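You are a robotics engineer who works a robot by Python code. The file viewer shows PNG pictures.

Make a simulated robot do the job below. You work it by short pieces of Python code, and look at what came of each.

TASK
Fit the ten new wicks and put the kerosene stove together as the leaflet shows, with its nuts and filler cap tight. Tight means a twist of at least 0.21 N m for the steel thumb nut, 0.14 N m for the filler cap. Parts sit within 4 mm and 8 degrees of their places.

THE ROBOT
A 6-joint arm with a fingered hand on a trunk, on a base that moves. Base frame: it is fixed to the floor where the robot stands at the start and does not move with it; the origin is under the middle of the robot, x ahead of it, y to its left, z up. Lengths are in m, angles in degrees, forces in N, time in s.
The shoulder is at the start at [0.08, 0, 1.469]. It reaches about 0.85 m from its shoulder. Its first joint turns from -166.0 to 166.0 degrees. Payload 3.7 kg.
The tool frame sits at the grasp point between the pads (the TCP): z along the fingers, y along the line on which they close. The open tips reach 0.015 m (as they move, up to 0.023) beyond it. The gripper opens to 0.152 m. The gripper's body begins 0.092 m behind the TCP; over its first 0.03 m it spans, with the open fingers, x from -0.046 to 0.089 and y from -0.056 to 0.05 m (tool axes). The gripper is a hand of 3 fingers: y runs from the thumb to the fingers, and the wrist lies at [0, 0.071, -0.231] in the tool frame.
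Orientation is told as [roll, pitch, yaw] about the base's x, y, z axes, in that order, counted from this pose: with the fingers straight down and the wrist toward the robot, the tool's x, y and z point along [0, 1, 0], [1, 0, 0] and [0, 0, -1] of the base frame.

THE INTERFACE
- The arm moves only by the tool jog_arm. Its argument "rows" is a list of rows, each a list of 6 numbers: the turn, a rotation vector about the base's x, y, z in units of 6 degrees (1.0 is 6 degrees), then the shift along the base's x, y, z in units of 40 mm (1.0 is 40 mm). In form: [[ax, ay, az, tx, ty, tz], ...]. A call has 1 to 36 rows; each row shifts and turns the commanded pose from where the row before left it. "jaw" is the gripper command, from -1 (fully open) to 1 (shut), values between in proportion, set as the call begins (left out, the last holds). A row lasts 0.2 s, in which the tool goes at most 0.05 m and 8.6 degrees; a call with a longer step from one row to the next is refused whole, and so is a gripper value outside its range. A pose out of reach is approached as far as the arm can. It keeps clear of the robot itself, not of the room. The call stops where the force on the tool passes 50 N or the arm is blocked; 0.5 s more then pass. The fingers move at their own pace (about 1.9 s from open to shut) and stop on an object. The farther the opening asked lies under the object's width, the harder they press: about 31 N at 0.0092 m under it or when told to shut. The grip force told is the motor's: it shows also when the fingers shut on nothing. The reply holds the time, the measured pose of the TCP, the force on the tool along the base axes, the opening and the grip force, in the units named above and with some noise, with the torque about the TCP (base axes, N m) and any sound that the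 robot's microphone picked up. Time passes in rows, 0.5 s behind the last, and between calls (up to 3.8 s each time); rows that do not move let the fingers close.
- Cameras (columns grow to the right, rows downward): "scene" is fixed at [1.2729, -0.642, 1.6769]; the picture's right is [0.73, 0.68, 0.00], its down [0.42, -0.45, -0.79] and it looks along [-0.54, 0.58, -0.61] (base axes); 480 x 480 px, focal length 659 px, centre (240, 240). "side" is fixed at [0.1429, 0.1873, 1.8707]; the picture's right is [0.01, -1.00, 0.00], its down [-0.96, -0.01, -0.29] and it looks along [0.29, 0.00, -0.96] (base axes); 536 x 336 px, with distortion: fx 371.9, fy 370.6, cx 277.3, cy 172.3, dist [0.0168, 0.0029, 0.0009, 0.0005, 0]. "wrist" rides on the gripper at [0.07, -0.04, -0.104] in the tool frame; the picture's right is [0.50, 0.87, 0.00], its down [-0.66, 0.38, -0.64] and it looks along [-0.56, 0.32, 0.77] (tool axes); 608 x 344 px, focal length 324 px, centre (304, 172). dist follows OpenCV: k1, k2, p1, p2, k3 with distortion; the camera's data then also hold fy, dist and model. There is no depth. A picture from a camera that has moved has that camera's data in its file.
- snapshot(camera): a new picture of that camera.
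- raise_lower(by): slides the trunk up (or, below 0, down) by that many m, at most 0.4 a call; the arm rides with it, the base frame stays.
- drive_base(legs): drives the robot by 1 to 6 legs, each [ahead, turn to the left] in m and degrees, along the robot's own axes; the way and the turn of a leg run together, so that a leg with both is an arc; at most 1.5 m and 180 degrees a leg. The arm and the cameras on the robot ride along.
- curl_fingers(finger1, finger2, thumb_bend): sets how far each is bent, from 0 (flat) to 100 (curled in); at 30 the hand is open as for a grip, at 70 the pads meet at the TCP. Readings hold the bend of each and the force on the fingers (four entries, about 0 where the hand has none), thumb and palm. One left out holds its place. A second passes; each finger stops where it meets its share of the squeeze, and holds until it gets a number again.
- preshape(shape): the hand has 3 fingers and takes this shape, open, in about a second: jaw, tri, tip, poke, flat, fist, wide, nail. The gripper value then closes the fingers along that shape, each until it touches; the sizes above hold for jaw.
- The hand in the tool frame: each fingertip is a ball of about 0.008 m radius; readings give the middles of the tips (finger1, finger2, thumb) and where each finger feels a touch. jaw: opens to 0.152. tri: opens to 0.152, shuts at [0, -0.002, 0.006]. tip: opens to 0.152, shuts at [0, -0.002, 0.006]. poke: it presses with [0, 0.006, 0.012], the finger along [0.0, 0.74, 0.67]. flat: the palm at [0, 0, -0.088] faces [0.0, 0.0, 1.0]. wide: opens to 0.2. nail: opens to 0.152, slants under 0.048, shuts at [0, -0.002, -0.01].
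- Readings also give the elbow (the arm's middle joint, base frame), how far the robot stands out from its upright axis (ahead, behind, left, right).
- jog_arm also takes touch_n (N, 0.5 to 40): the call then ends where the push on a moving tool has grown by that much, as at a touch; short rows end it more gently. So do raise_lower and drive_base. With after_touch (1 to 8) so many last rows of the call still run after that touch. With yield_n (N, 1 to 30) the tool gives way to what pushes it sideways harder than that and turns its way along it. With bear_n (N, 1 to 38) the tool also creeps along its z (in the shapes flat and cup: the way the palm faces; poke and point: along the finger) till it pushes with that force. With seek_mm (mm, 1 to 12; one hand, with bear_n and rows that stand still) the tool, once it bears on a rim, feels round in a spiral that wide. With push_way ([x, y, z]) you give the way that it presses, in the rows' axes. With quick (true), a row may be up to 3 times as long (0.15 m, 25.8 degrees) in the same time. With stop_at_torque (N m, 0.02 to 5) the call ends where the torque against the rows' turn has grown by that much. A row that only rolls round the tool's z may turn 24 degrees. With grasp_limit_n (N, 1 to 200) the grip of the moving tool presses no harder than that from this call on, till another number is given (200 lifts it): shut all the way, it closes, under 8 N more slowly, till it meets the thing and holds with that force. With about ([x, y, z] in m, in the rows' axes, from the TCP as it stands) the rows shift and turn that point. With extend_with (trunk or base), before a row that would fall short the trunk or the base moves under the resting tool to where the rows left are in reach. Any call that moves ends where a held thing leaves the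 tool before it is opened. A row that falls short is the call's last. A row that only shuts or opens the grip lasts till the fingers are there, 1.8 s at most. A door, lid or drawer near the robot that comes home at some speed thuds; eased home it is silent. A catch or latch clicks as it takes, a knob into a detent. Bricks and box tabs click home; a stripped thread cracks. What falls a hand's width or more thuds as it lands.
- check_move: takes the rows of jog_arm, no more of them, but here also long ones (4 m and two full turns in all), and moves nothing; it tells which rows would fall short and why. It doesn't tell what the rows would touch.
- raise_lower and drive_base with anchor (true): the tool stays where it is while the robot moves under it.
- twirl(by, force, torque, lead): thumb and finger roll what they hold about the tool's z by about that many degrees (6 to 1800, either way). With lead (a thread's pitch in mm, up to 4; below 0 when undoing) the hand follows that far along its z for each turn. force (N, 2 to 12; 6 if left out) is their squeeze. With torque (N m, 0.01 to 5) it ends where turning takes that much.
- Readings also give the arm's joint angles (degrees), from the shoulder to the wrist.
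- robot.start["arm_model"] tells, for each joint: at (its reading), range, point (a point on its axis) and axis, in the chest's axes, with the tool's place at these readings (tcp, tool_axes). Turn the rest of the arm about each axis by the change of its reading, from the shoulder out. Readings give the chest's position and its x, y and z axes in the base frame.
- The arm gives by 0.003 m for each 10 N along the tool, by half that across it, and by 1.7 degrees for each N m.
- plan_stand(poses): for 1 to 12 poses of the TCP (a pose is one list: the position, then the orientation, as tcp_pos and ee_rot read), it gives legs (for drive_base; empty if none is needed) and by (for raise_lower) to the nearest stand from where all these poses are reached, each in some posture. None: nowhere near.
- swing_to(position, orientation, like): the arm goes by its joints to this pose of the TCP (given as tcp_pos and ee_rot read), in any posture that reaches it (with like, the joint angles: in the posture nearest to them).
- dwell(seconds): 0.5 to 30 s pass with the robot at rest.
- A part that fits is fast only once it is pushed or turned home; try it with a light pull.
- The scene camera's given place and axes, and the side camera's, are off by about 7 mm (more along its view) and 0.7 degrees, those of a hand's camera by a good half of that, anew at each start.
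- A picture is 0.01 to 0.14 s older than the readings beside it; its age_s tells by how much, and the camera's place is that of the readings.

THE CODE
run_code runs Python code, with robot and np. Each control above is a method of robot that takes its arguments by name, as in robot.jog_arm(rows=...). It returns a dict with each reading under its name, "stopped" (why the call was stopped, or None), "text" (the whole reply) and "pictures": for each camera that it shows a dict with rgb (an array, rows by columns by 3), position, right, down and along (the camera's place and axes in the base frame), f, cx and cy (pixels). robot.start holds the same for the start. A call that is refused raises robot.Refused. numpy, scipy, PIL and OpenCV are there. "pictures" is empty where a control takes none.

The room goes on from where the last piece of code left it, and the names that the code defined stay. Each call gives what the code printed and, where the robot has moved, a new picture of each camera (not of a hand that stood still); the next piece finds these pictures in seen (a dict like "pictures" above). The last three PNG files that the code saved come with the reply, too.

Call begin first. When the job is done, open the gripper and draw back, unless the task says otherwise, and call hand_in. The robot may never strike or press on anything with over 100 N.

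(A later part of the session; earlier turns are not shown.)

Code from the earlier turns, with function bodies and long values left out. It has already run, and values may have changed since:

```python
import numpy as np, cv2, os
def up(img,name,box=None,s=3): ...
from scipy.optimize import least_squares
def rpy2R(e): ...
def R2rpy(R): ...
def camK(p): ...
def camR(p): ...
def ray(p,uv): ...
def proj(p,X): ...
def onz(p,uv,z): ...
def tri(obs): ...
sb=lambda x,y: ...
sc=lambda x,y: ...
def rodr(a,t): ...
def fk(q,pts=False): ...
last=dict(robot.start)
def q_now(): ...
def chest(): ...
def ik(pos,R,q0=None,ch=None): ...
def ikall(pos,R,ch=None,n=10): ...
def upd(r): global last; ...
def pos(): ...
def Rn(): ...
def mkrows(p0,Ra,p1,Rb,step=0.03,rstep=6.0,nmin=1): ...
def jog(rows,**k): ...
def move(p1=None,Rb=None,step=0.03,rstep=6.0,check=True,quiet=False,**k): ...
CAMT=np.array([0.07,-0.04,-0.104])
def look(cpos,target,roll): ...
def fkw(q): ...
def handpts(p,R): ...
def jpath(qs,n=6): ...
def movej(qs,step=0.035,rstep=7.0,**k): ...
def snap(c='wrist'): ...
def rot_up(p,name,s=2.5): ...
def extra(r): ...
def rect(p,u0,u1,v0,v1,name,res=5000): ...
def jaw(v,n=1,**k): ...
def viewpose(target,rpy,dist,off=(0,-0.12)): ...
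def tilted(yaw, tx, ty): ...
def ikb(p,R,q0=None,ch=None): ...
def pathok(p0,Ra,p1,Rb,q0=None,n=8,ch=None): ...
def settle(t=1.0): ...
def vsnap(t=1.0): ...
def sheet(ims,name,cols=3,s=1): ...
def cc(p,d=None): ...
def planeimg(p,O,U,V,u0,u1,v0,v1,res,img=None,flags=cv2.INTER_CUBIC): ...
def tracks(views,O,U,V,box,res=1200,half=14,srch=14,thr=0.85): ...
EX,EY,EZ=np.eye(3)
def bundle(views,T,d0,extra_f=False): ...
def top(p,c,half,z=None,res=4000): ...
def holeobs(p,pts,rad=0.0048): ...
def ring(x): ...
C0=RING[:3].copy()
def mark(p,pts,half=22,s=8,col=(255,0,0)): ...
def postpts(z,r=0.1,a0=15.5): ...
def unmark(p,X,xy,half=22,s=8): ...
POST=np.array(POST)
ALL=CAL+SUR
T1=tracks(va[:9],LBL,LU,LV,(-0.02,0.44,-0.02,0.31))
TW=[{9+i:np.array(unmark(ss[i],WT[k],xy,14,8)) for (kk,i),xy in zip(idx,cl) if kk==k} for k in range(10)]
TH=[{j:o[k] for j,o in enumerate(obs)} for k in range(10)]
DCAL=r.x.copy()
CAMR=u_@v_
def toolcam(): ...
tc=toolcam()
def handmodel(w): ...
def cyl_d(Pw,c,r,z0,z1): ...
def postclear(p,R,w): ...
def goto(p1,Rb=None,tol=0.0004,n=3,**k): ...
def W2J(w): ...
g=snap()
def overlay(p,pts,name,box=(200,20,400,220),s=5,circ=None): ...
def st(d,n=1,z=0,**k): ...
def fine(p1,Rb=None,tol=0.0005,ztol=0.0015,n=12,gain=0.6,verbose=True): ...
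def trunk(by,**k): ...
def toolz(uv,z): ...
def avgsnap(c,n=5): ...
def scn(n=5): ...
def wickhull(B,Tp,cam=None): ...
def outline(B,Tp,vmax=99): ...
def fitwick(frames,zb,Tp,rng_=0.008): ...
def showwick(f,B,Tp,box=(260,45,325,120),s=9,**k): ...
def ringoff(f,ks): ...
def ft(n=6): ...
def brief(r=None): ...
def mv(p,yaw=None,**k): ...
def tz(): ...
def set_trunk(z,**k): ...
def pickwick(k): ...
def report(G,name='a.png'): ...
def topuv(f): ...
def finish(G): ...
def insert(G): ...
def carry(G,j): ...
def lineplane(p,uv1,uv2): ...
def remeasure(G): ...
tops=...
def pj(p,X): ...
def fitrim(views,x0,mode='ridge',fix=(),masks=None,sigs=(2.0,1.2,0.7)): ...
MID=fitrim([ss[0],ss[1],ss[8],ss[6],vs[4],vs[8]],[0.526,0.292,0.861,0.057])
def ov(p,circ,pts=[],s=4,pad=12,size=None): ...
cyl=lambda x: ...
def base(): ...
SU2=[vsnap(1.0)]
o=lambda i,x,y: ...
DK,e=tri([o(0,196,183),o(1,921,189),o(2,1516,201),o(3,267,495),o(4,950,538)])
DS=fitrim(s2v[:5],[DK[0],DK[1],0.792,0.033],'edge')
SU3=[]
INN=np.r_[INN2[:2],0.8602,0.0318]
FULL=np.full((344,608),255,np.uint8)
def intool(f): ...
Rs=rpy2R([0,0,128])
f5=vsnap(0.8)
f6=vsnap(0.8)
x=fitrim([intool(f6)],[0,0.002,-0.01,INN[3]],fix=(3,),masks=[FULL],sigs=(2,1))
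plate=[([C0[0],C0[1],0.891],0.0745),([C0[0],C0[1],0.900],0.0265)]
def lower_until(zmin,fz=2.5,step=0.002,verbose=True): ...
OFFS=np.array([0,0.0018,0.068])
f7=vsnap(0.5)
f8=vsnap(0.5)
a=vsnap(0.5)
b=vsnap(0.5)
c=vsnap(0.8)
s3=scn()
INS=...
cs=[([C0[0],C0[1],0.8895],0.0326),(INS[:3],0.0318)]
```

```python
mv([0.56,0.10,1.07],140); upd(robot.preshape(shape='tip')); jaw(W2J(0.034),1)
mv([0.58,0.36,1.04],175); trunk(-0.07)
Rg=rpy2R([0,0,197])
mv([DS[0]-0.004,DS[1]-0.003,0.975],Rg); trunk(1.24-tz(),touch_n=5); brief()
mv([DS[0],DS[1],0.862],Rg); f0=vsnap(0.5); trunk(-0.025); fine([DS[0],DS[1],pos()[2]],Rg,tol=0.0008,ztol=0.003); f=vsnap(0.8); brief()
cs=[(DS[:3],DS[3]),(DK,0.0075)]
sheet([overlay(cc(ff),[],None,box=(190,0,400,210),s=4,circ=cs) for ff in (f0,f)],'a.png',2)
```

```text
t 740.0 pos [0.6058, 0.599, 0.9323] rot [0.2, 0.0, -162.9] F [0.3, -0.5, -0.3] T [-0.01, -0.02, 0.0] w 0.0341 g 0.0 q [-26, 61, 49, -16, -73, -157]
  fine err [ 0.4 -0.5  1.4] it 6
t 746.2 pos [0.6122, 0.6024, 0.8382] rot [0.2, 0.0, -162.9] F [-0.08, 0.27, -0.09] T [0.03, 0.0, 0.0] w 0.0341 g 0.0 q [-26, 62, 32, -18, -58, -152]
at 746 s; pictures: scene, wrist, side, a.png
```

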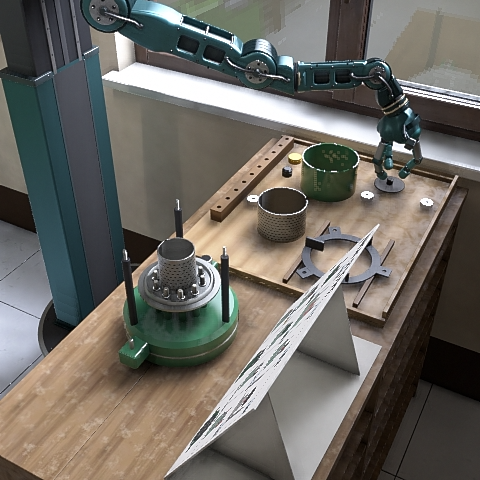

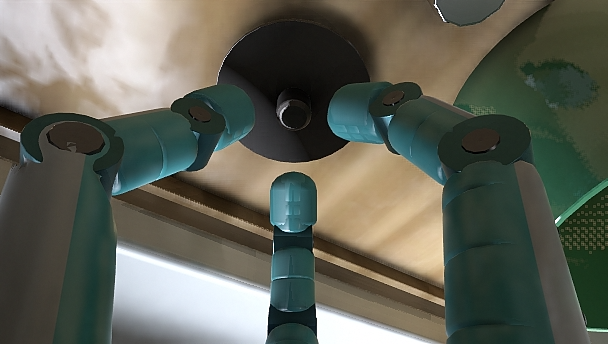

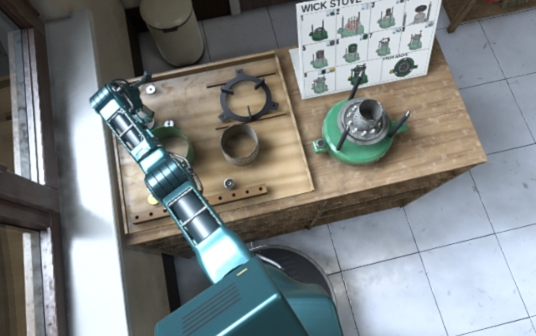

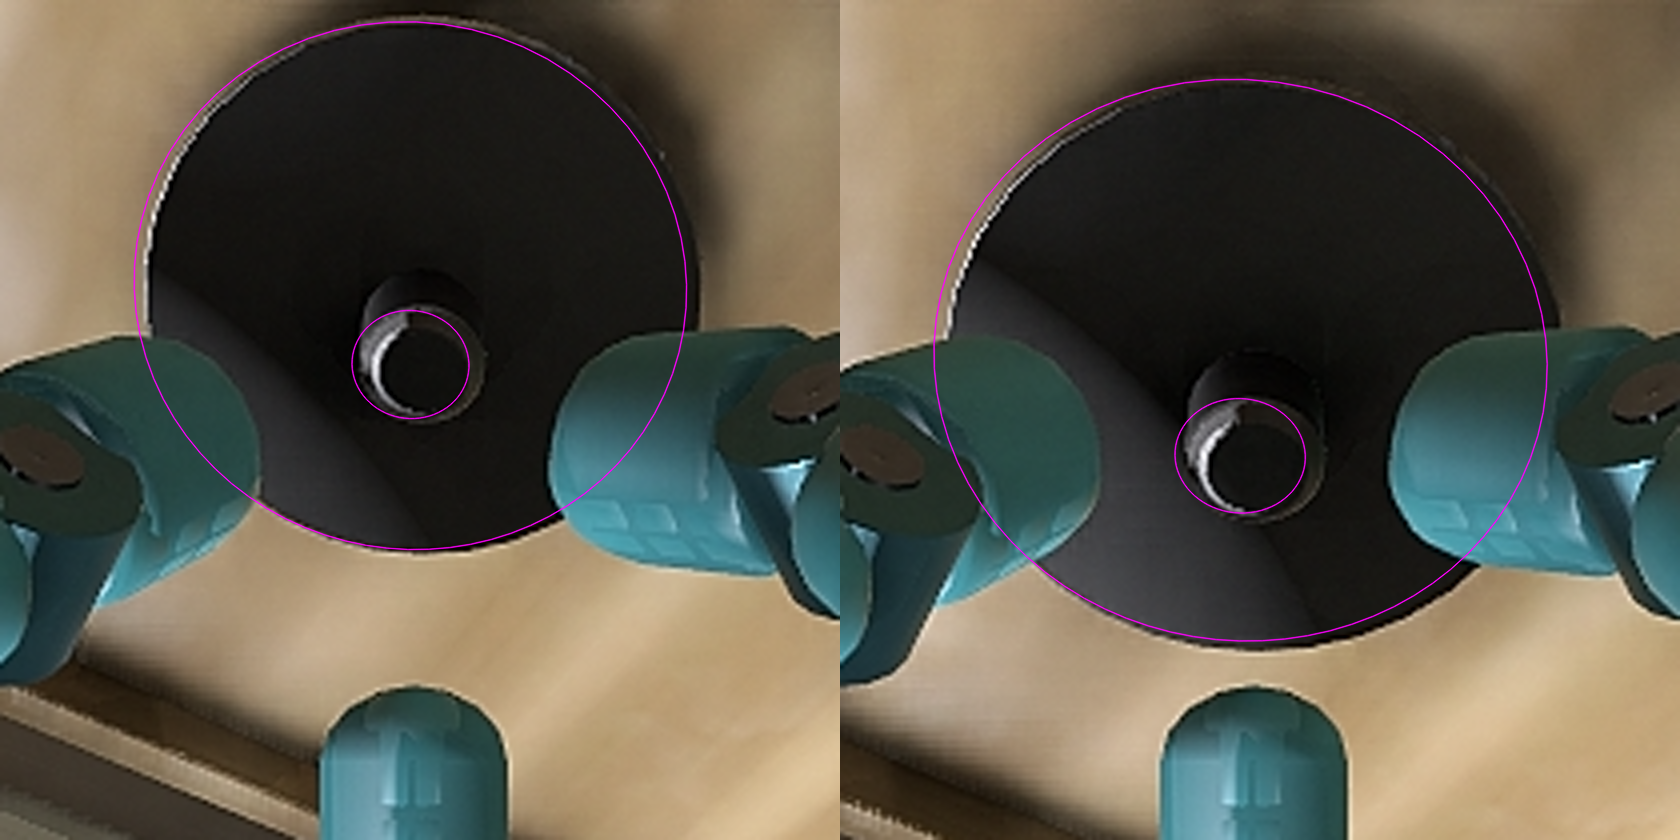

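```python
def f2center(img,v):
    g=img[v-2:v+3,255:335].astype(float).mean(0); t=(g[:,1]+g[:,2])/2-g[:,0]; d=np.abs(np.diff(t))
    def pk(a,b):
        i=a+d[a:b].argmax(); w=d[i-1:i+2]; return 255+0.5+i+(w[2]-w[0])/w.sum()
    l,r=pk(3,30),pk(48,76); return (l+r)/2,r-l
FO=[]
for nm,im,v,rt in [('w34',f['rgb'],200,0.025),('w93',SU3[0]['rgb'],272,0.084),('open',SU2[3]['rgb'],272,0.084),('w26',g['rgb'],195,0.021)]:
    c_,w_=f2center(im,v); X=np.array([-0.866*(rt+0.002),0.5*(rt+0.002),0.002]); print(nm,c_,w_,pj(tc,[X])); FO.append((X,c_))
ALL2=ALL+SU2+SU3
va=[cc(p) for p in ALL2]
T3=tracks(va,np.array([0,0,0.785]),EX,EY,(0.25,0.85,0.0,0.72),thr=0.9,res=1200)
T=T1+T3
r,e,X,ti,vi=bundle(ALL2,T,DCAL)
bad=set(ti[np.linalg.norm(e,axis=1)>2.0])|{i for i in range(len(T1),len(T)) if abs(X[i,2]-0.783)>0.008}
T=[T[i] for i in range(len(T)) if i not in bad]+TW*3+TH
r,e,X,ti,vi=bundle(ALL2,T,DCAL); print(len(T),r.x[:3]*1000,np.degrees(r.x[3:]),e.std())
Jb=r.jac; d0=r.x.copy(); base_tc=dict(position=CAMT,right=CAMR[:,0],down=CAMR[:,1],along=CAMR[:,2],f=324.3,cx=304.,cy=172.)
Lc=np.linalg.cholesky(Jb.T@Jb).T/ (0.4*7)
rr=least_squares(lambda d:np.r_[Lc@(d-d0),[(pj(cc(base_tc,d),[X_])[0,0]-c_)/0.5 for X_,c_ in FO],d[:3]/0.004,d[3:]/0.007],d0,x_scale=0.003); print(rr.x[:3]*1000,np.degrees(rr.x[3:]),rr.fun)
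```

```text
w34 292.9895295537834 46.90175484592163 [[289.9564 200.2693]]
w93 294.40405045816493 38.00959345364333 [[292.63   274.0585]]
open 294.5079611650485 38.14407766990291 [[292.63   274.0585]]
w26 292.57285391201594 47.90969383801797 [[289.7232 193.8333]]
312 [4.6839 0.8292 6.9839] [-0.2837  0.401   0.1802] 0.45607025458123773
[3.5892 1.0287 6.4799] [-0.2775  0.4772  0.1952] [-0.9909 -0.1298 -0.538  -0.1113  0.8362  0.1832 -0.8108  0.5832  0.3754 -0.3463  0.8973  0.2572  1.62   -0.6918  1.1898  0.4866]
at 746 s; pictures: none, as the robot has not moved
```

```python
DCAL_OLD=DCAL.copy(); DCAL=rr.x.copy(); tc=toolcam()
D2=fitrim([cc(f0),cc(f)],DS,'edge',fix=(2,3),masks=[FULL,FULL],sigs=(2,1)); print(D2-DS)
fine([D2[0],D2[1],pos()[2]],Rg,tol=0.0007,ztol=0.003)
trunk(0.816-pos()[2]); jaw(W2J(0.026),1)
hit=lower_until(0.80,fz=1.0,step=0.0015); print(hit,last['fingertips'])
zt=pos()[2]; trunk(0.0015); settle(0.6); brief()
jaw(1,3,grasp_limit_n=10); brief(); print(last['fingertips'],last['finger forces'],last.get('touch')); zg=pos()[2]; a=vsnap(0.5)
trunk(0.02); b=vsnap(0.8); brief(); print(last['fingertips'],last['finger forces'],last.get('touch')); s3=scn()
sheet([overlay(cc(ff),[],None,box=(170,20,420,230),s=3) for ff in (a,b)]+[overlay(s3,[],None,box=(365,155,415,197),s=15)],'a.png',3)
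```

```text
[-0.0013  0.0002  0.      0.    ]
  fine err [0.  0.2 1. ] it 4
    [0.6095 0.6032 0.8134] [ 0.26 -0.24 -0.29] [-0.01, 0.0, -0.02]
    [0.6098 0.6028 0.8129] [0.08 0.01 2.09] [-0.01, -0.04, -0.01]
True [[0.018, 0.0109, 0.0061], [-0.0186, 0.0112, 0.0061], [0.0004, -0.0211, 0.0068]]
t 754.9 pos [0.6094, 0.6027, 0.8135] rot [0.2, 0.0, -162.9] F [0.48, 0.54, 2.28] T [0.02, 0.02, -0.02] w 0.0249 g 0.0 q [-26, 61, 35, -17, -59, -153]
t 756.2 pos [0.6096, 0.6028, 0.8133] rot [0.2, 0.1, -162.9] F [0.12, 0.04, 1.91] T [0.03, -0.02, 0.02] w 0.0107 g 10.0 q [-26, 61, 35, -17, -59, -153]
[[0.0115, 0.0074, 0.0063], [-0.0101, 0.0061, 0.0061], [0.0004, -0.015, 0.006]] [9.2, 7.9, 0.0, 0.0, 11.8, 0.1] [[0.0092, 0.0037, 0.0062], [-0.0046, 0.0035, 0.0061], [0.001, -0.0099, 0.0059]]
t 758.5 pos [0.6105, 0.6027, 0.834] rot [0.2, 0.0, -162.9] F [-0.29, 0.1, -0.83] T [0.02, -0.01, -0.01] w 0.0099 g 10.5 q [-26, 61, 35, -17, -59, -153]
[[0.0115, 0.0074, 0.0063], [-0.0101, 0.0061, 0.0061], [0.0004, -0.015, 0.006]] [10.3, 7.7, 0.0, 0.1, 10.6, 0.1] [[0.0081, 0.0037, 0.008], [-0.0048, 0.0027, 0.0055], [0.0008, -0.0092, 0.006]]
at 759 s; pictures: scene, wrist, side
```

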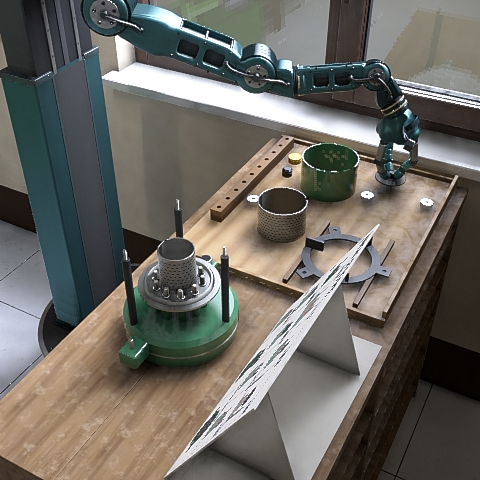

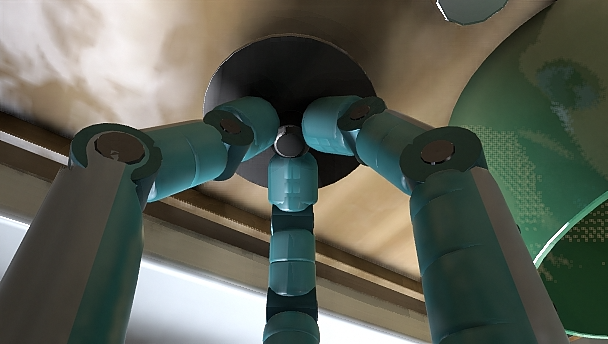

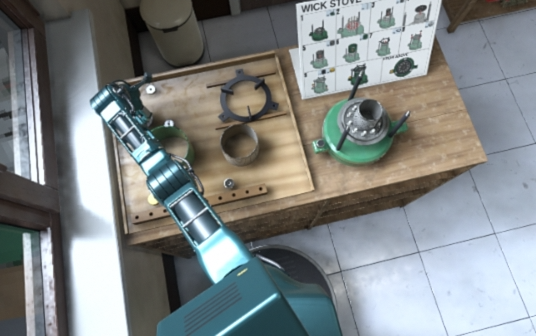

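```python
for d in ([0,0,0.012],[0,0,-0.012],[-0.01,0,0],[0.01,0,0]): st(d,1,1)
c=vsnap(1.5); brief(); print(last['fingertips'],last['finger forces'],last.get('touch'))
ims=[]
for ff in (a,b,c):
    x=fitrim([intool(ff)],[0,0,0.018,0.0372],'edge',fix=(3,),masks=[FULL],sigs=(2,1));print(x)
    ims.append(overlay(intool(ff),[],None,box=(190,20,400,210),s=3,circ=[(x[:3],x[3]),(x[:3]-[0,0,0.013],0.006)]))
sheet(ims,'d.png',3)
```

```text
t 763.6 pos [0.6115, 0.6029, 0.834] rot [0.2, 0.0, -162.9] F [-0.02, -0.17, -0.79] T [0.0, -0.02, 0.03] w 0.01 g 10.2 q [-26, 61, 35, -17, -59, -153]
[[0.0122, 0.0072, 0.0074], [-0.0101, 0.0061, 0.0061], [0.0004, -0.015, 0.006]] [10.7, 7.9, 0.0, 0.0, 11.3, 0.0] [[0.0065, 0.0039, 0.0072], [-0.0051, 0.0031, 0.0063], [0.002, -0.0083, 0.0055]]
[ 0.0004 -0.0006  0.0188  0.0372]
[ 0.001  -0.0008  0.0175  0.0372]
[ 0.0009 -0.0007  0.0175  0.0372]
at 764 s; pictures: scene, wrist, side, d.png
```

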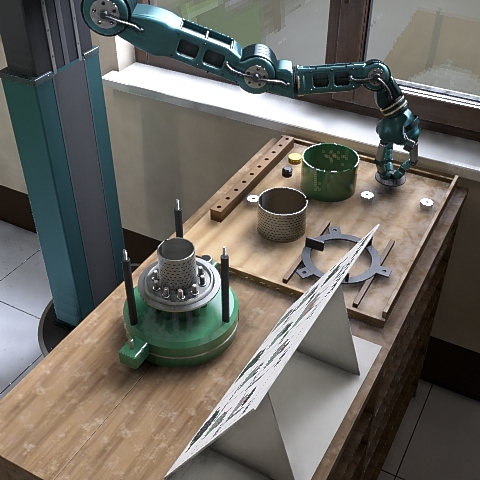

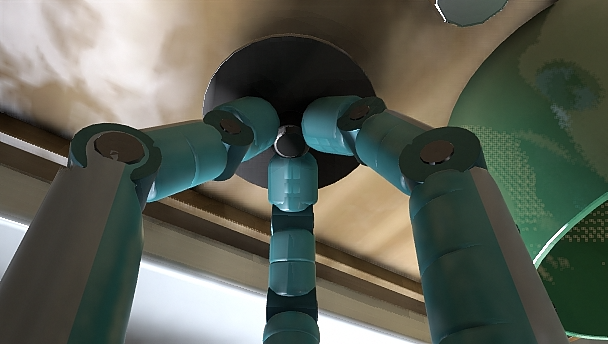

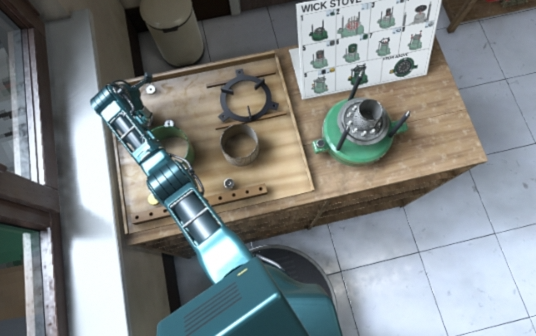

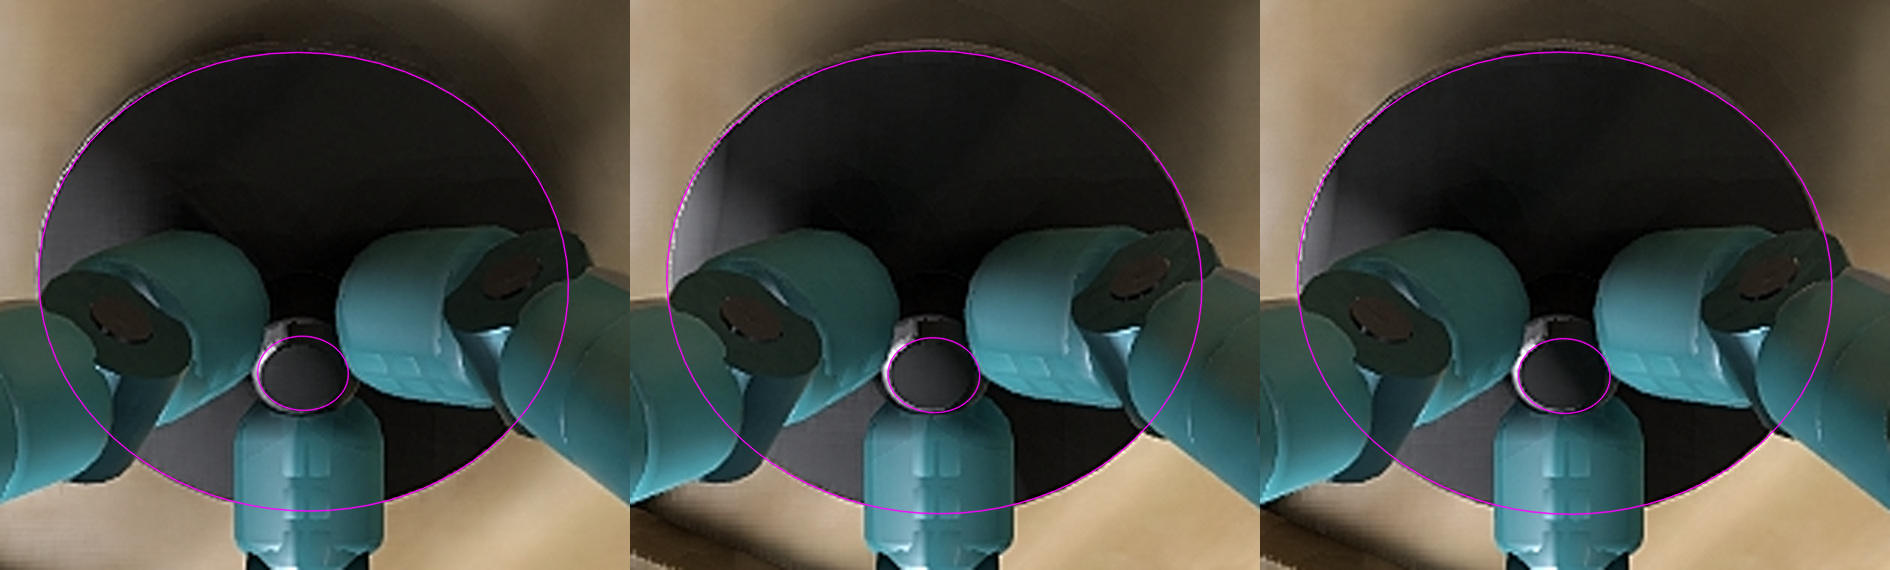

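```python
def inhand(r,z,mode='edge',x0=(0,0)):
    ff=vsnap(0.5); x=fitrim([intool(ff)],[x0[0],x0[1],z,r],mode,fix=(3,),masks=[FULL],sigs=(1.5,0.8)); print('inhand',x,last['gripper_width'],last['finger forces']); return ff,x
trunk(0.10); mv([0.60,0.50,0.96],185,step=0.02); inhand(0.0372,0.0175)
trunk(1.36-tz()); mv([0.58,0.30,1.06],160,step=0.02); inhand(0.0372,0.0175)
mv([0.58,0.10,1.06],142,step=0.02); mv([C0[0],C0[1],1.06],Rs,step=0.02); f1,x1=inhand(0.0372,0.0175)
mv([C0[0],C0[1],1.025],Rs,step=0.015); f2,x2=inhand(0.0372,0.0175); brief()
print(fitrim([cc(f1)],INS,fix=(2,3),masks=[FULL],sigs=(1.5,0.8))-INS)
sheet([overlay(cc(ff),list(POST),None,box=(140,0,440,250),s=3,circ=[(INS[:3],0.0318)]) for ff in (f1,f2)],'a.png',2)
```

```text
inhand [ 0.0018 -0.0013  0.0169  0.0372] 0.0097 [10.2, 7.2, 0.1, 0.1, 10.9, 0.0]
inhand [ 0.002  -0.0009  0.0165  0.0372] 0.0111 [10.8, 6.5, 0.0, 0.1, 11.3, 0.0]
inhand [ 0.001  -0.0011  0.0173  0.0372] 0.0106 [10.6, 6.6, 0.0, 0.1, 11.1, 0.0]
inhand [ 0.0008 -0.0008  0.018   0.0372] 0.0103 [10.3, 6.2, 0.1, 0.1, 10.8, 0.0]
t 780.8 pos [0.5813, -0.0646, 1.025] rot [0.1, 0.0, 127.8] F [0.0, -0.05, -1.26] T [0.0, 0.01, -0.02] w 0.0103 g 9.8 q [41, 43, 83, -16, -89, -160]
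[ 0.0005 -0.0018  0.      0.    ]
at 781 s; pictures: scene, wrist, side, a.png
```

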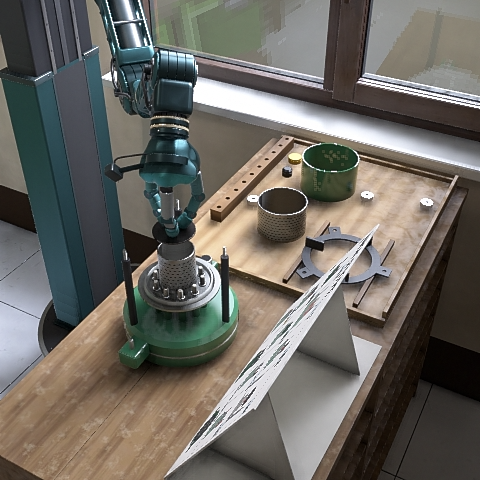

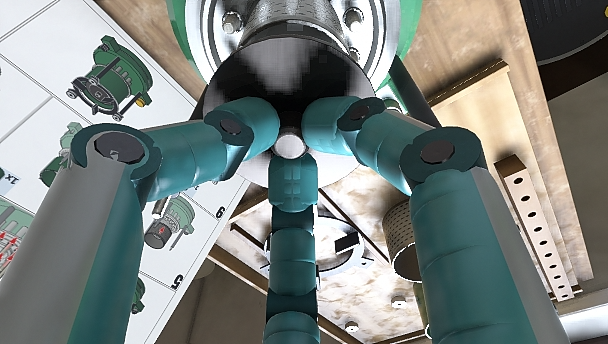

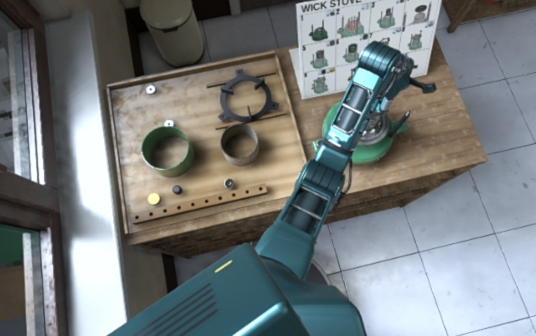

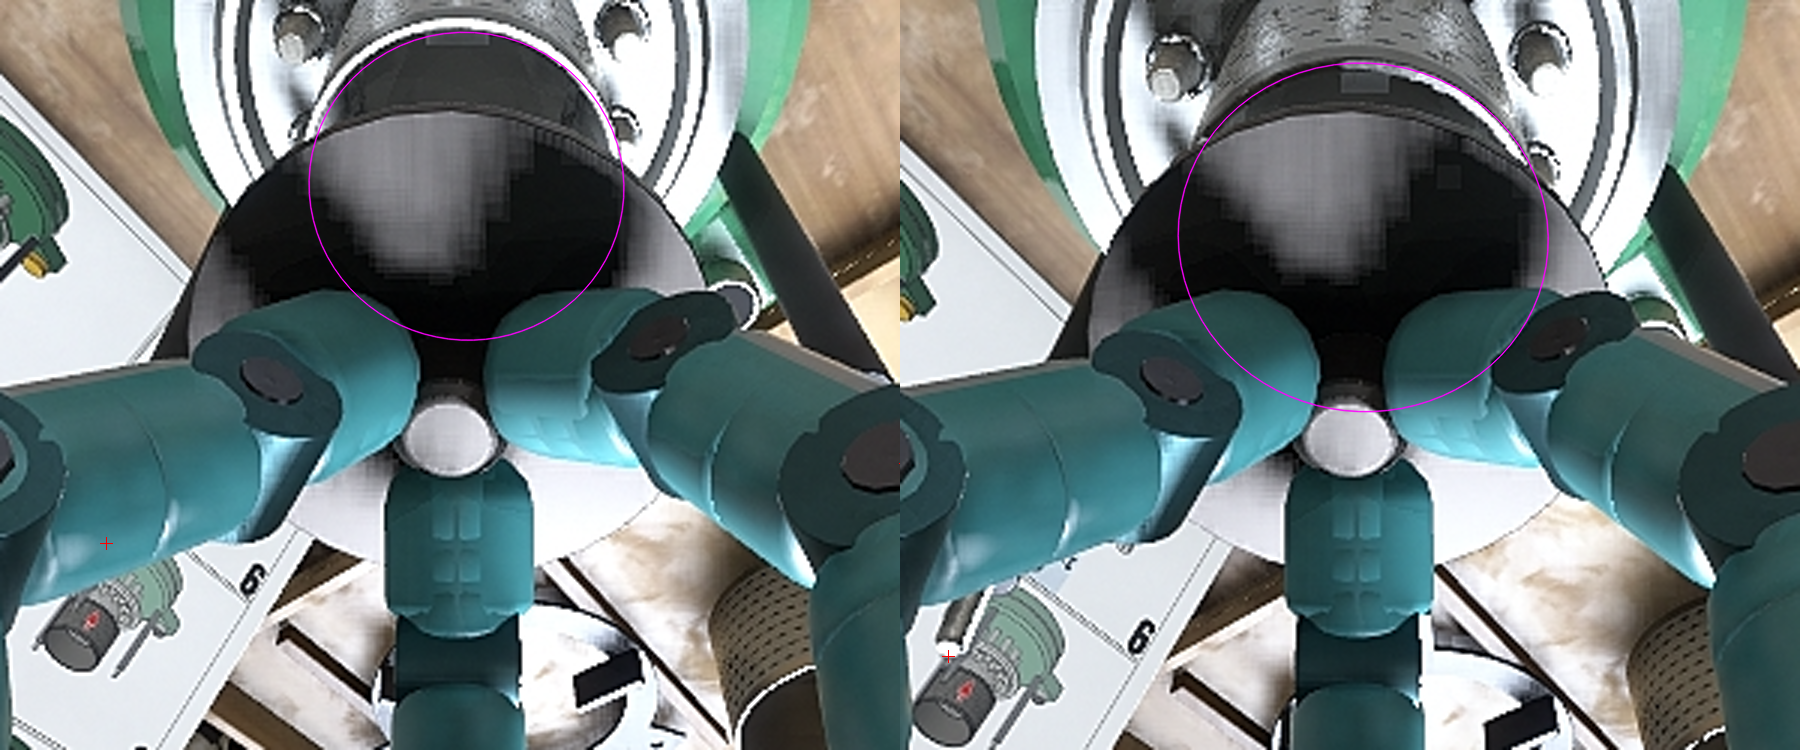

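```python
trunk(1.003-pos()[2]); fine(np.r_[(np.array([0.5812,-0.0660,0])-Rn()@[0.001,-0.0009,0.02])[:2],pos()[2]],Rs,tol=0.0005,ztol=0.003)
lower_until(0.980,fz=1.8); a=vsnap(0.5); s3=scn()
sheet([overlay(cc(a),[],None,box=(170,10,420,220),s=3),overlay(s3,[],None,box=(152,225,202,267),s=15)],'a.png',2)
```

```text
fine err [0.2 0.4 0. ] it 0
    [ 0.5812 -0.0648  1.0009] [ 0.01 -0.07 -0.1 ] [0.01, -0.01, -0.01]
    [ 0.5817 -0.0645  0.9985] [-0.14  0.25  0.19] [-0.02, -0.01, -0.03]
    [ 0.5816 -0.0652  0.9966] [ 0.11 -0.1   0.21] [0.02, -0.04, -0.01]
    [ 0.5821 -0.0644  0.9953] [ 0.12  0.28 -0.07] [0.02, 0.01, 0.0]
    [ 0.5813 -0.0643  0.9927] [0.01 0.13 0.08] [0.01, 0.03, 0.02]
    [ 0.5821 -0.0644  0.9912] [ 0.03 -0.08 -0.04] [-0.03, -0.03, -0.02]
    [ 0.5812 -0.0643  0.9888] [-0.21  0.26 -0.1 ] [0.02, 0.0, 0.01]
    [ 0.5817 -0.0635  0.9869] [ 0.18 -0.19  0.01] [-0.04, -0.02, -0.01]
    [ 0.5822 -0.0636  0.9862] [ 0.12 -0.1   1.1 ] [0.0, -0.04, 0.02]
    [ 0.5823 -0.0637  0.9859] [-0.26  0.29  4.02] [-0.03, 0.01, 0.0]
at 798 s; pictures: scene, wrist, side, a.png
```

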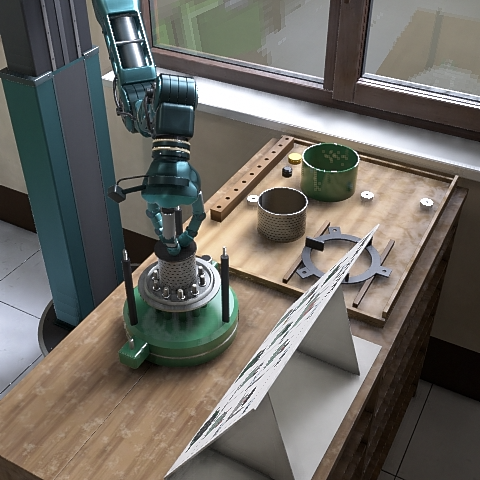

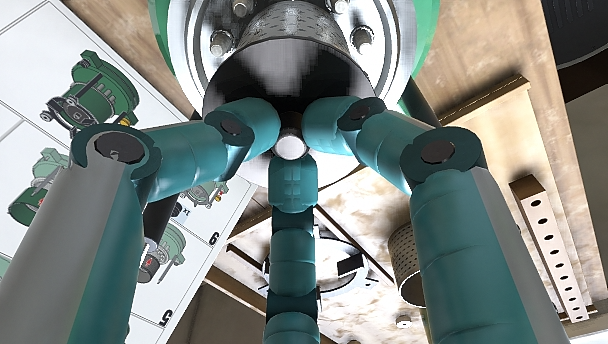

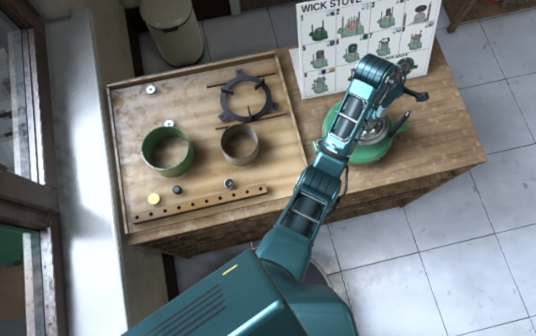

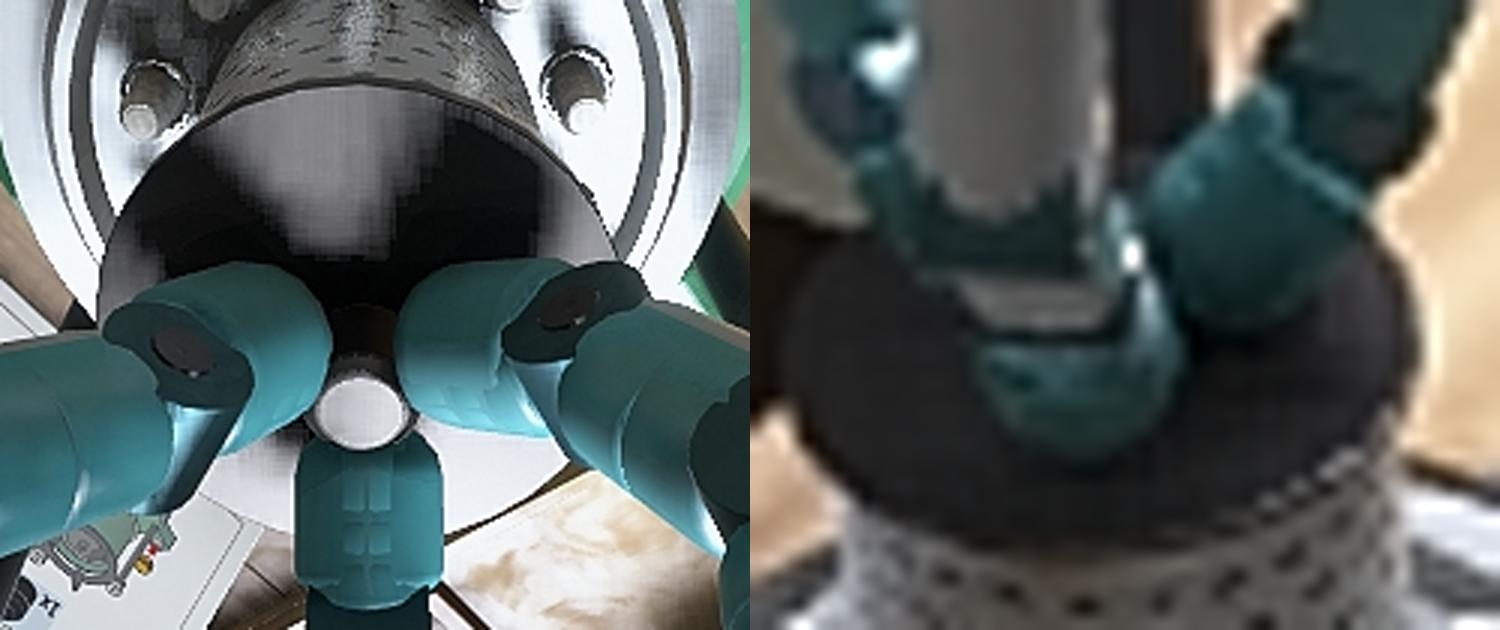

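```python
trunk(0.0015); jaw(W2J(0.035),2); brief(); trunk(0.04); a=vsnap(0.5)
mv([pos()[0],pos()[1],1.06]); upd(robot.preshape(shape='jaw')); mv([0.555,-0.11,1.06],122); c=vsnap(0.8); s3=scn()
FS=np.full((480,480),255,np.uint8)
x=fitrim([cc(c),s3],[C0[0],C0[1],0.9685,0.0372],'edge',fix=(3,),masks=[FULL,FS],sigs=(1.2,0.8)); print(x,x[:2]-C0[:2])
cs=[([C0[0],C0[1],0.8895],0.0326),(x[:3],0.0372)]
sheet([ov(cc(a),cs),ov(cc(c),cs),ov(s3,cs)],'a.png')
mv([0.56,0.10,1.06],140); Rg=rpy2R([0,0,160]); mv([MID[0],MID[1],1.0],Rg); jaw(W2J(0.135),1); set_trunk(1.37)
mv([MID[0],MID[1],0.93],Rg); trunk(-0.03); fine([MID[0],MID[1],pos()[2]],Rg,tol=0.0008,ztol=0.003); f=vsnap(0.8); brief()
x=fitrim([cc(f)],MID,fix=(2,3),masks=[FULL],sigs=(2,1));print(x-MID)
overlay(cc(f),[],'b.png',box=(120,0,480,280),s=3,circ=cyl(MID));
```

```text
t 800.8 pos [0.5809, -0.0644, 0.9856] rot [0.2, -0.1, 127.8] F [-0.05, 0.22, 1.81] T [-0.01, 0.0, 0.0] w 0.037 g 0.7 q [40, 43, 83, -16, -89, -160]
[ 0.5805 -0.0673  0.9688  0.0372] [-0.0011 -0.002 ]
  fine err [ 0.2  0.2 -1. ] it 1
t 815.4 pos [0.5262, 0.2921, 0.9006] rot [-0.1, -0.1, 160.0] F [0.1, 0.03, -0.27] T [0.03, 0.0, 0.03] w 0.1337 g 0.0 q [-2, 17, 104, -22, -87, -149]
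[0.002  0.0021 0.     0.    ]
at 815 s; pictures: scene, wrist, side, a.png, b.png
```

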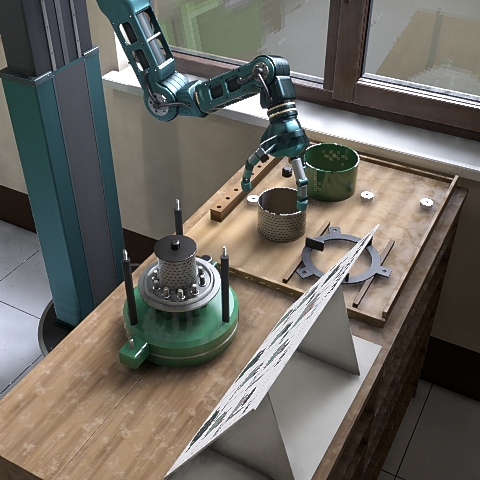

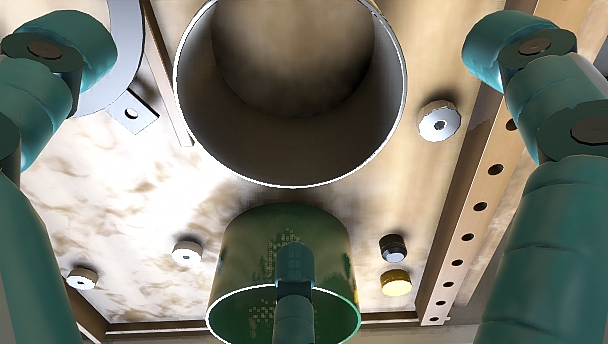

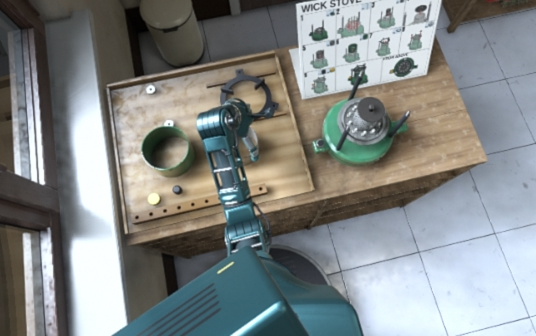

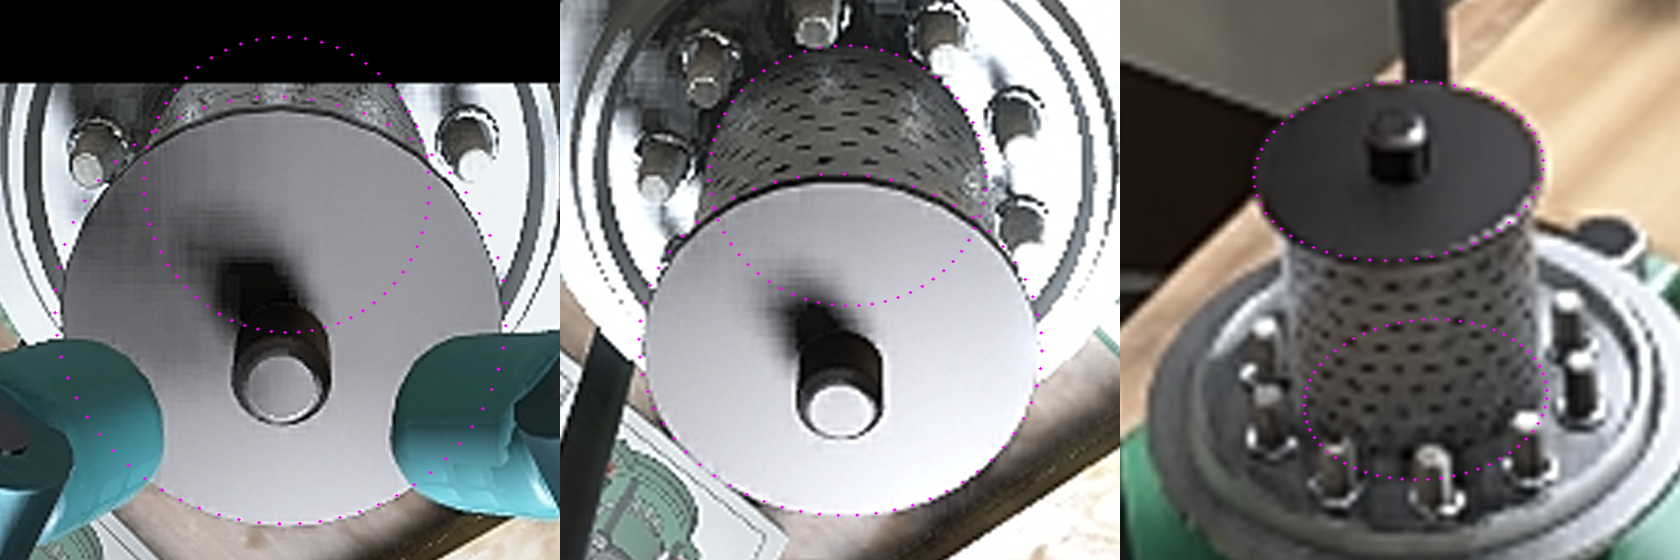

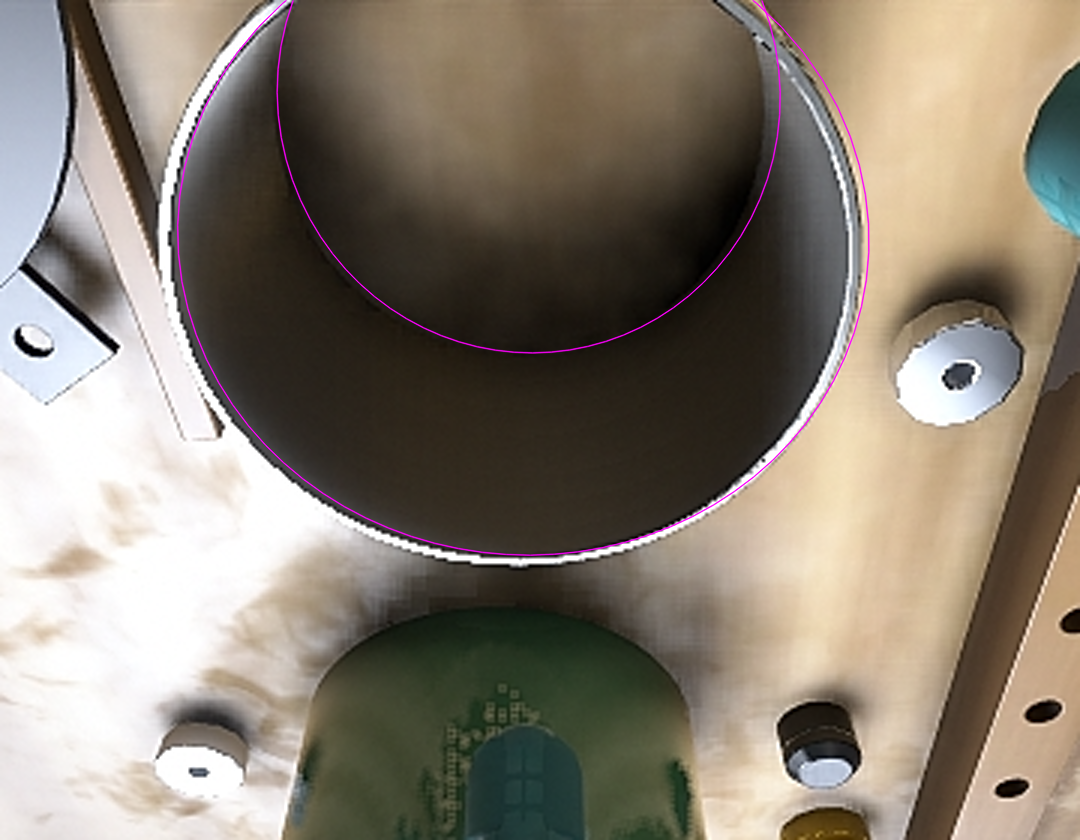

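```python
fine([MID[0]+0.0018,MID[1]+0.0015,pos()[2]],Rg,tol=0.0008,ztol=0.003)
r=trunk(0.855-pos()[2],touch_n=4); brief(); assert not r['stopped']
jaw(W2J(0.116),1); jaw(1,3,grasp_limit_n=14); brief(); print(last['fingertips'],last['finger forces'],last.get('touch')); zg=pos()[2]
trunk(0.03); f4,x=inhand(0.0534,-0.008,'ridge'); brief()
assert last['gripper_width']>0.09 and abs(x[2]+0.008)<0.005
trunk(1.39-tz()); mv([0.54,0.27,1.04],158,step=0.02); mv([0.58,0.12,1.11],143,step=0.025); mv([C0[0],C0[1],1.11],Rs,step=0.025); f5,x5=inhand(0.0534,-0.008,'ridge')
mv([C0[0],C0[1],1.065],Rs,step=0.02); f6,x6=inhand(0.0534,-0.008,'ridge'); brief()
def heldcirc(ff,x,h,ro): return [(ff['tcp']+ff['R']@x[:3],x[3]),(ff['tcp']+ff['R']@(x[:3]+[0,0,h]),ro)]
sheet([overlay(cc(ff),list(POST),None,box=(100,0,500,320),s=2,circ=heldcirc(ff,xx,0.076,0.0526)+[([C0[0],C0[1],0.9688],0.0372)]) for ff,xx in ((f4,x),(f6,x6))],'a.png',2)
```

```text
fine err [-0.1 -0.4  0. ] it 1
t 819.3 pos [0.5286, 0.2933, 0.8547] rot [-0.1, -0.1, 160.0] F [-0.3, -0.8, 0.5] T [0.02, 0.01, 0.0] w 0.1337 g 0.0 q [-2, 17, 104, -22, -87, -149]
t 822.2 pos [0.5286, 0.2932, 0.8548] rot [-0.1, 0.0, 160.0] F [-0.12, 0.18, 0.3] T [-0.01, -0.03, -0.05] w 0.1017 g 13.9 q [-2, 17, 104, -22, -87, -149]
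[[0.0507, 0.0299, 0.006], [-0.0513, 0.0289, 0.0058], [-0.0003, -0.0616, 0.0056]] [11.4, 11.4, 0.0, 0.0, 10.5, 0.1] [[0.0456, 0.0272, 0.0058], [-0.0469, 0.0265, 0.0055], [-0.0005, -0.0544, 0.0059]]
inhand [-0.0004 -0.0014 -0.0065  0.0534] 0.1016 [11.3, 11.5, 0.1, 0.1, 10.5, 0.0]
t 823.7 pos [0.5286, 0.2928, 0.8844] rot [-0.1, -0.1, 160.0] F [0.08, 0.17, -0.24] T [0.0, 0.02, 0.02] w 0.1016 g 13.7 q [-2, 17, 104, -22, -87, -149]
inhand [ 0.0003 -0.0018 -0.0071  0.0534] 0.1013 [11.1, 11.4, 0.0, 0.0, 10.7, 0.1]
inhand [-0.0007 -0.001  -0.0063  0.0534] 0.1013 [10.9, 11.3, 0.0, 0.0, 10.6, 0.0]
t 832.6 pos [0.5819, -0.064, 1.0641] rot [0.0, -0.3, 128.0] F [-0.16, -0.19, -0.93] T [-0.01, -0.02, -0.02] w 0.1013 g 14.2 q [41, 44, 83, -16, -90, -160]
at 833 s; pictures: scene, wrist, side, a.png
```

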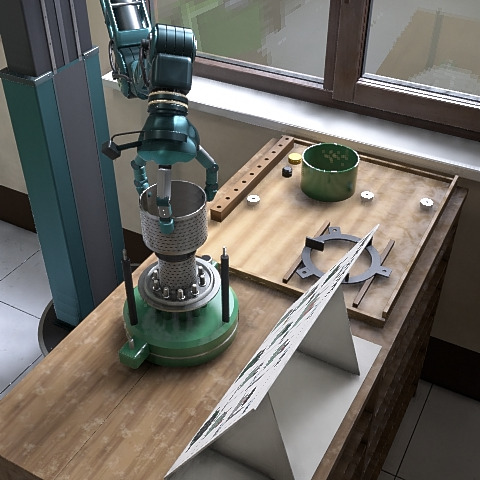

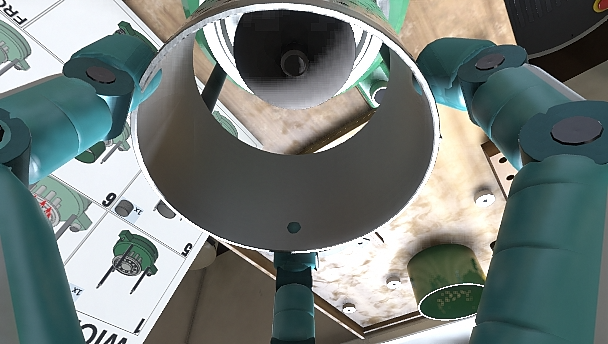

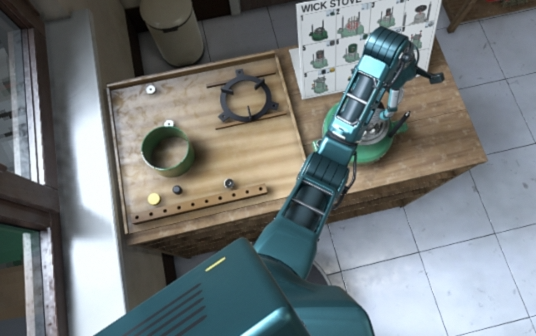

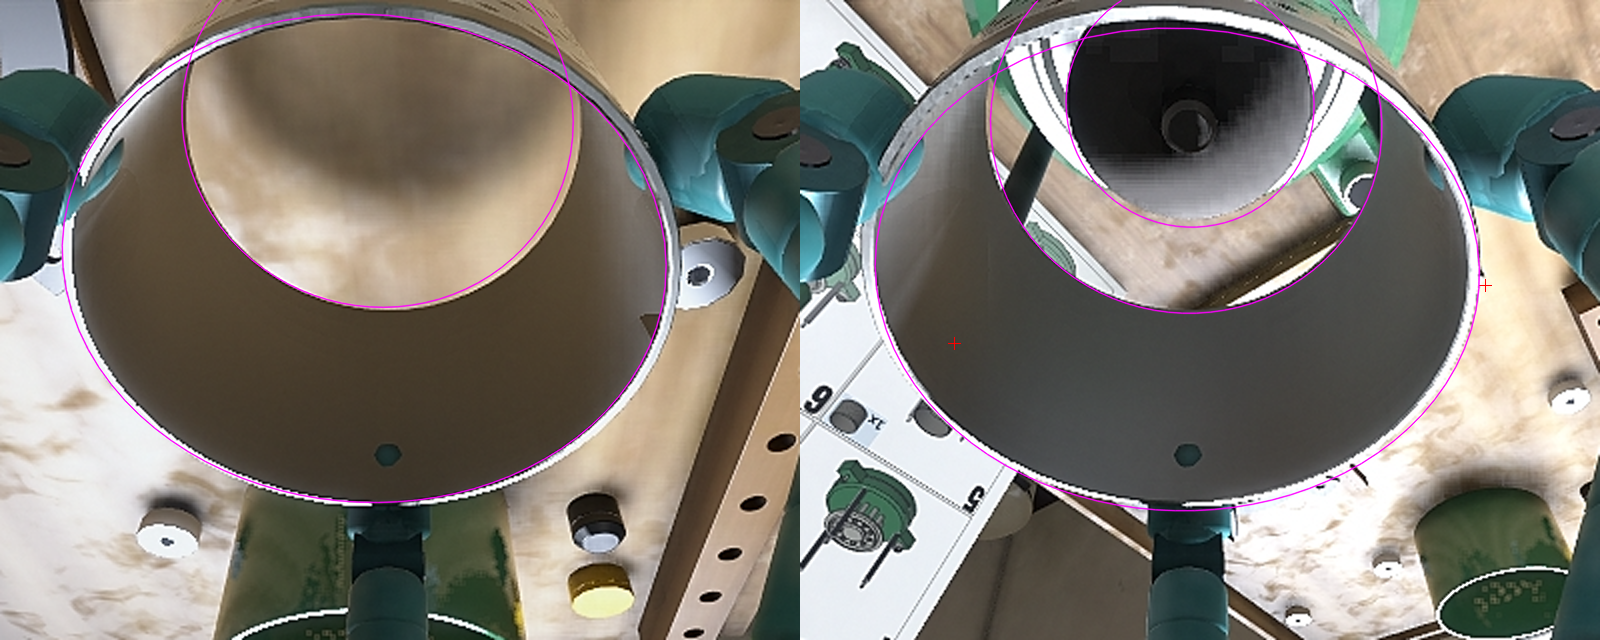

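```python
CT=np.array([0.5815,-0.0657,0])
OFFS=np.array([-0.0003,-0.0015,0.0695])
fine(np.r_[(CT-Rn()@OFFS)[:2],pos()[2]],Rs,tol=0.001,ztol=0.003)
r=trunk(0.986-pos()[2],touch_n=3); brief(); assert pos()[2]<0.99
fine(np.r_[(CT-Rn()@OFFS)[:2],pos()[2]],Rs,tol=0.0006,ztol=0.003); f7=vsnap(0.5)
trunk(0.971-pos()[2],touch_n=3); brief()
lower_until(0.952); f8=vsnap(0.5); s3=scn()
cs=[([C0[0],C0[1],0.8895],0.0545),([C0[0],C0[1],0.9655],0.0534)]
sheet([ov(cc(f7),cs),ov(cc(f8),cs),ov(s3,cs)],'a.png')
```

```text
fine err [ 0.2  0.8 -0.4] it 4
t 841.9 pos [0.5806, -0.0642, 0.9867] rot [-0.1, -0.4, 128.1] F [-0.7, 0.2, -0.2] T [0.0, 0.06, 0.0] w 0.1012 g 13.3 q [41, 43, 84, -16, -90, -160]
  fine err [ 0.3 -0.  -1.2] it 3
t 846.8 pos [0.581, -0.0666, 0.9706] rot [-0.1, -0.4, 128.1] F [-0.7, 0.5, -1.6] T [-0.01, -0.01, -0.02] w 0.1008 g 13.7 q [41, 43, 84, -16, -90, -160]
    [ 0.5805 -0.0666  0.9703] [0.   0.04 0.55] [-0.01, -0.01, 0.01]
    [ 0.5808 -0.0653  0.9672] [-0.42  0.19 -0.1 ] [-0.01, -0.05, 0.03]
    [ 0.5811 -0.0664  0.9644] [-0.47  0.1   0.12] [-0.01, 0.0, -0.02]
    [ 0.5813 -0.0653  0.9638] [0.11 0.89 1.11] [0.01, 0.0, 0.01]
    [ 0.582  -0.065   0.9614] [0.82 1.96 1.99] [0.06, -0.01, -0.02]
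    [ 0.5807 -0.0657  0.9596] [1.05 1.67 0.88] [0.06, -0.09, 0.03]
    [ 0.5814 -0.0649  0.959 ] [1.63 2.93 2.83] [0.04, -0.08, 0.0]
at 859 s; pictures: scene, wrist, side, a.png
```

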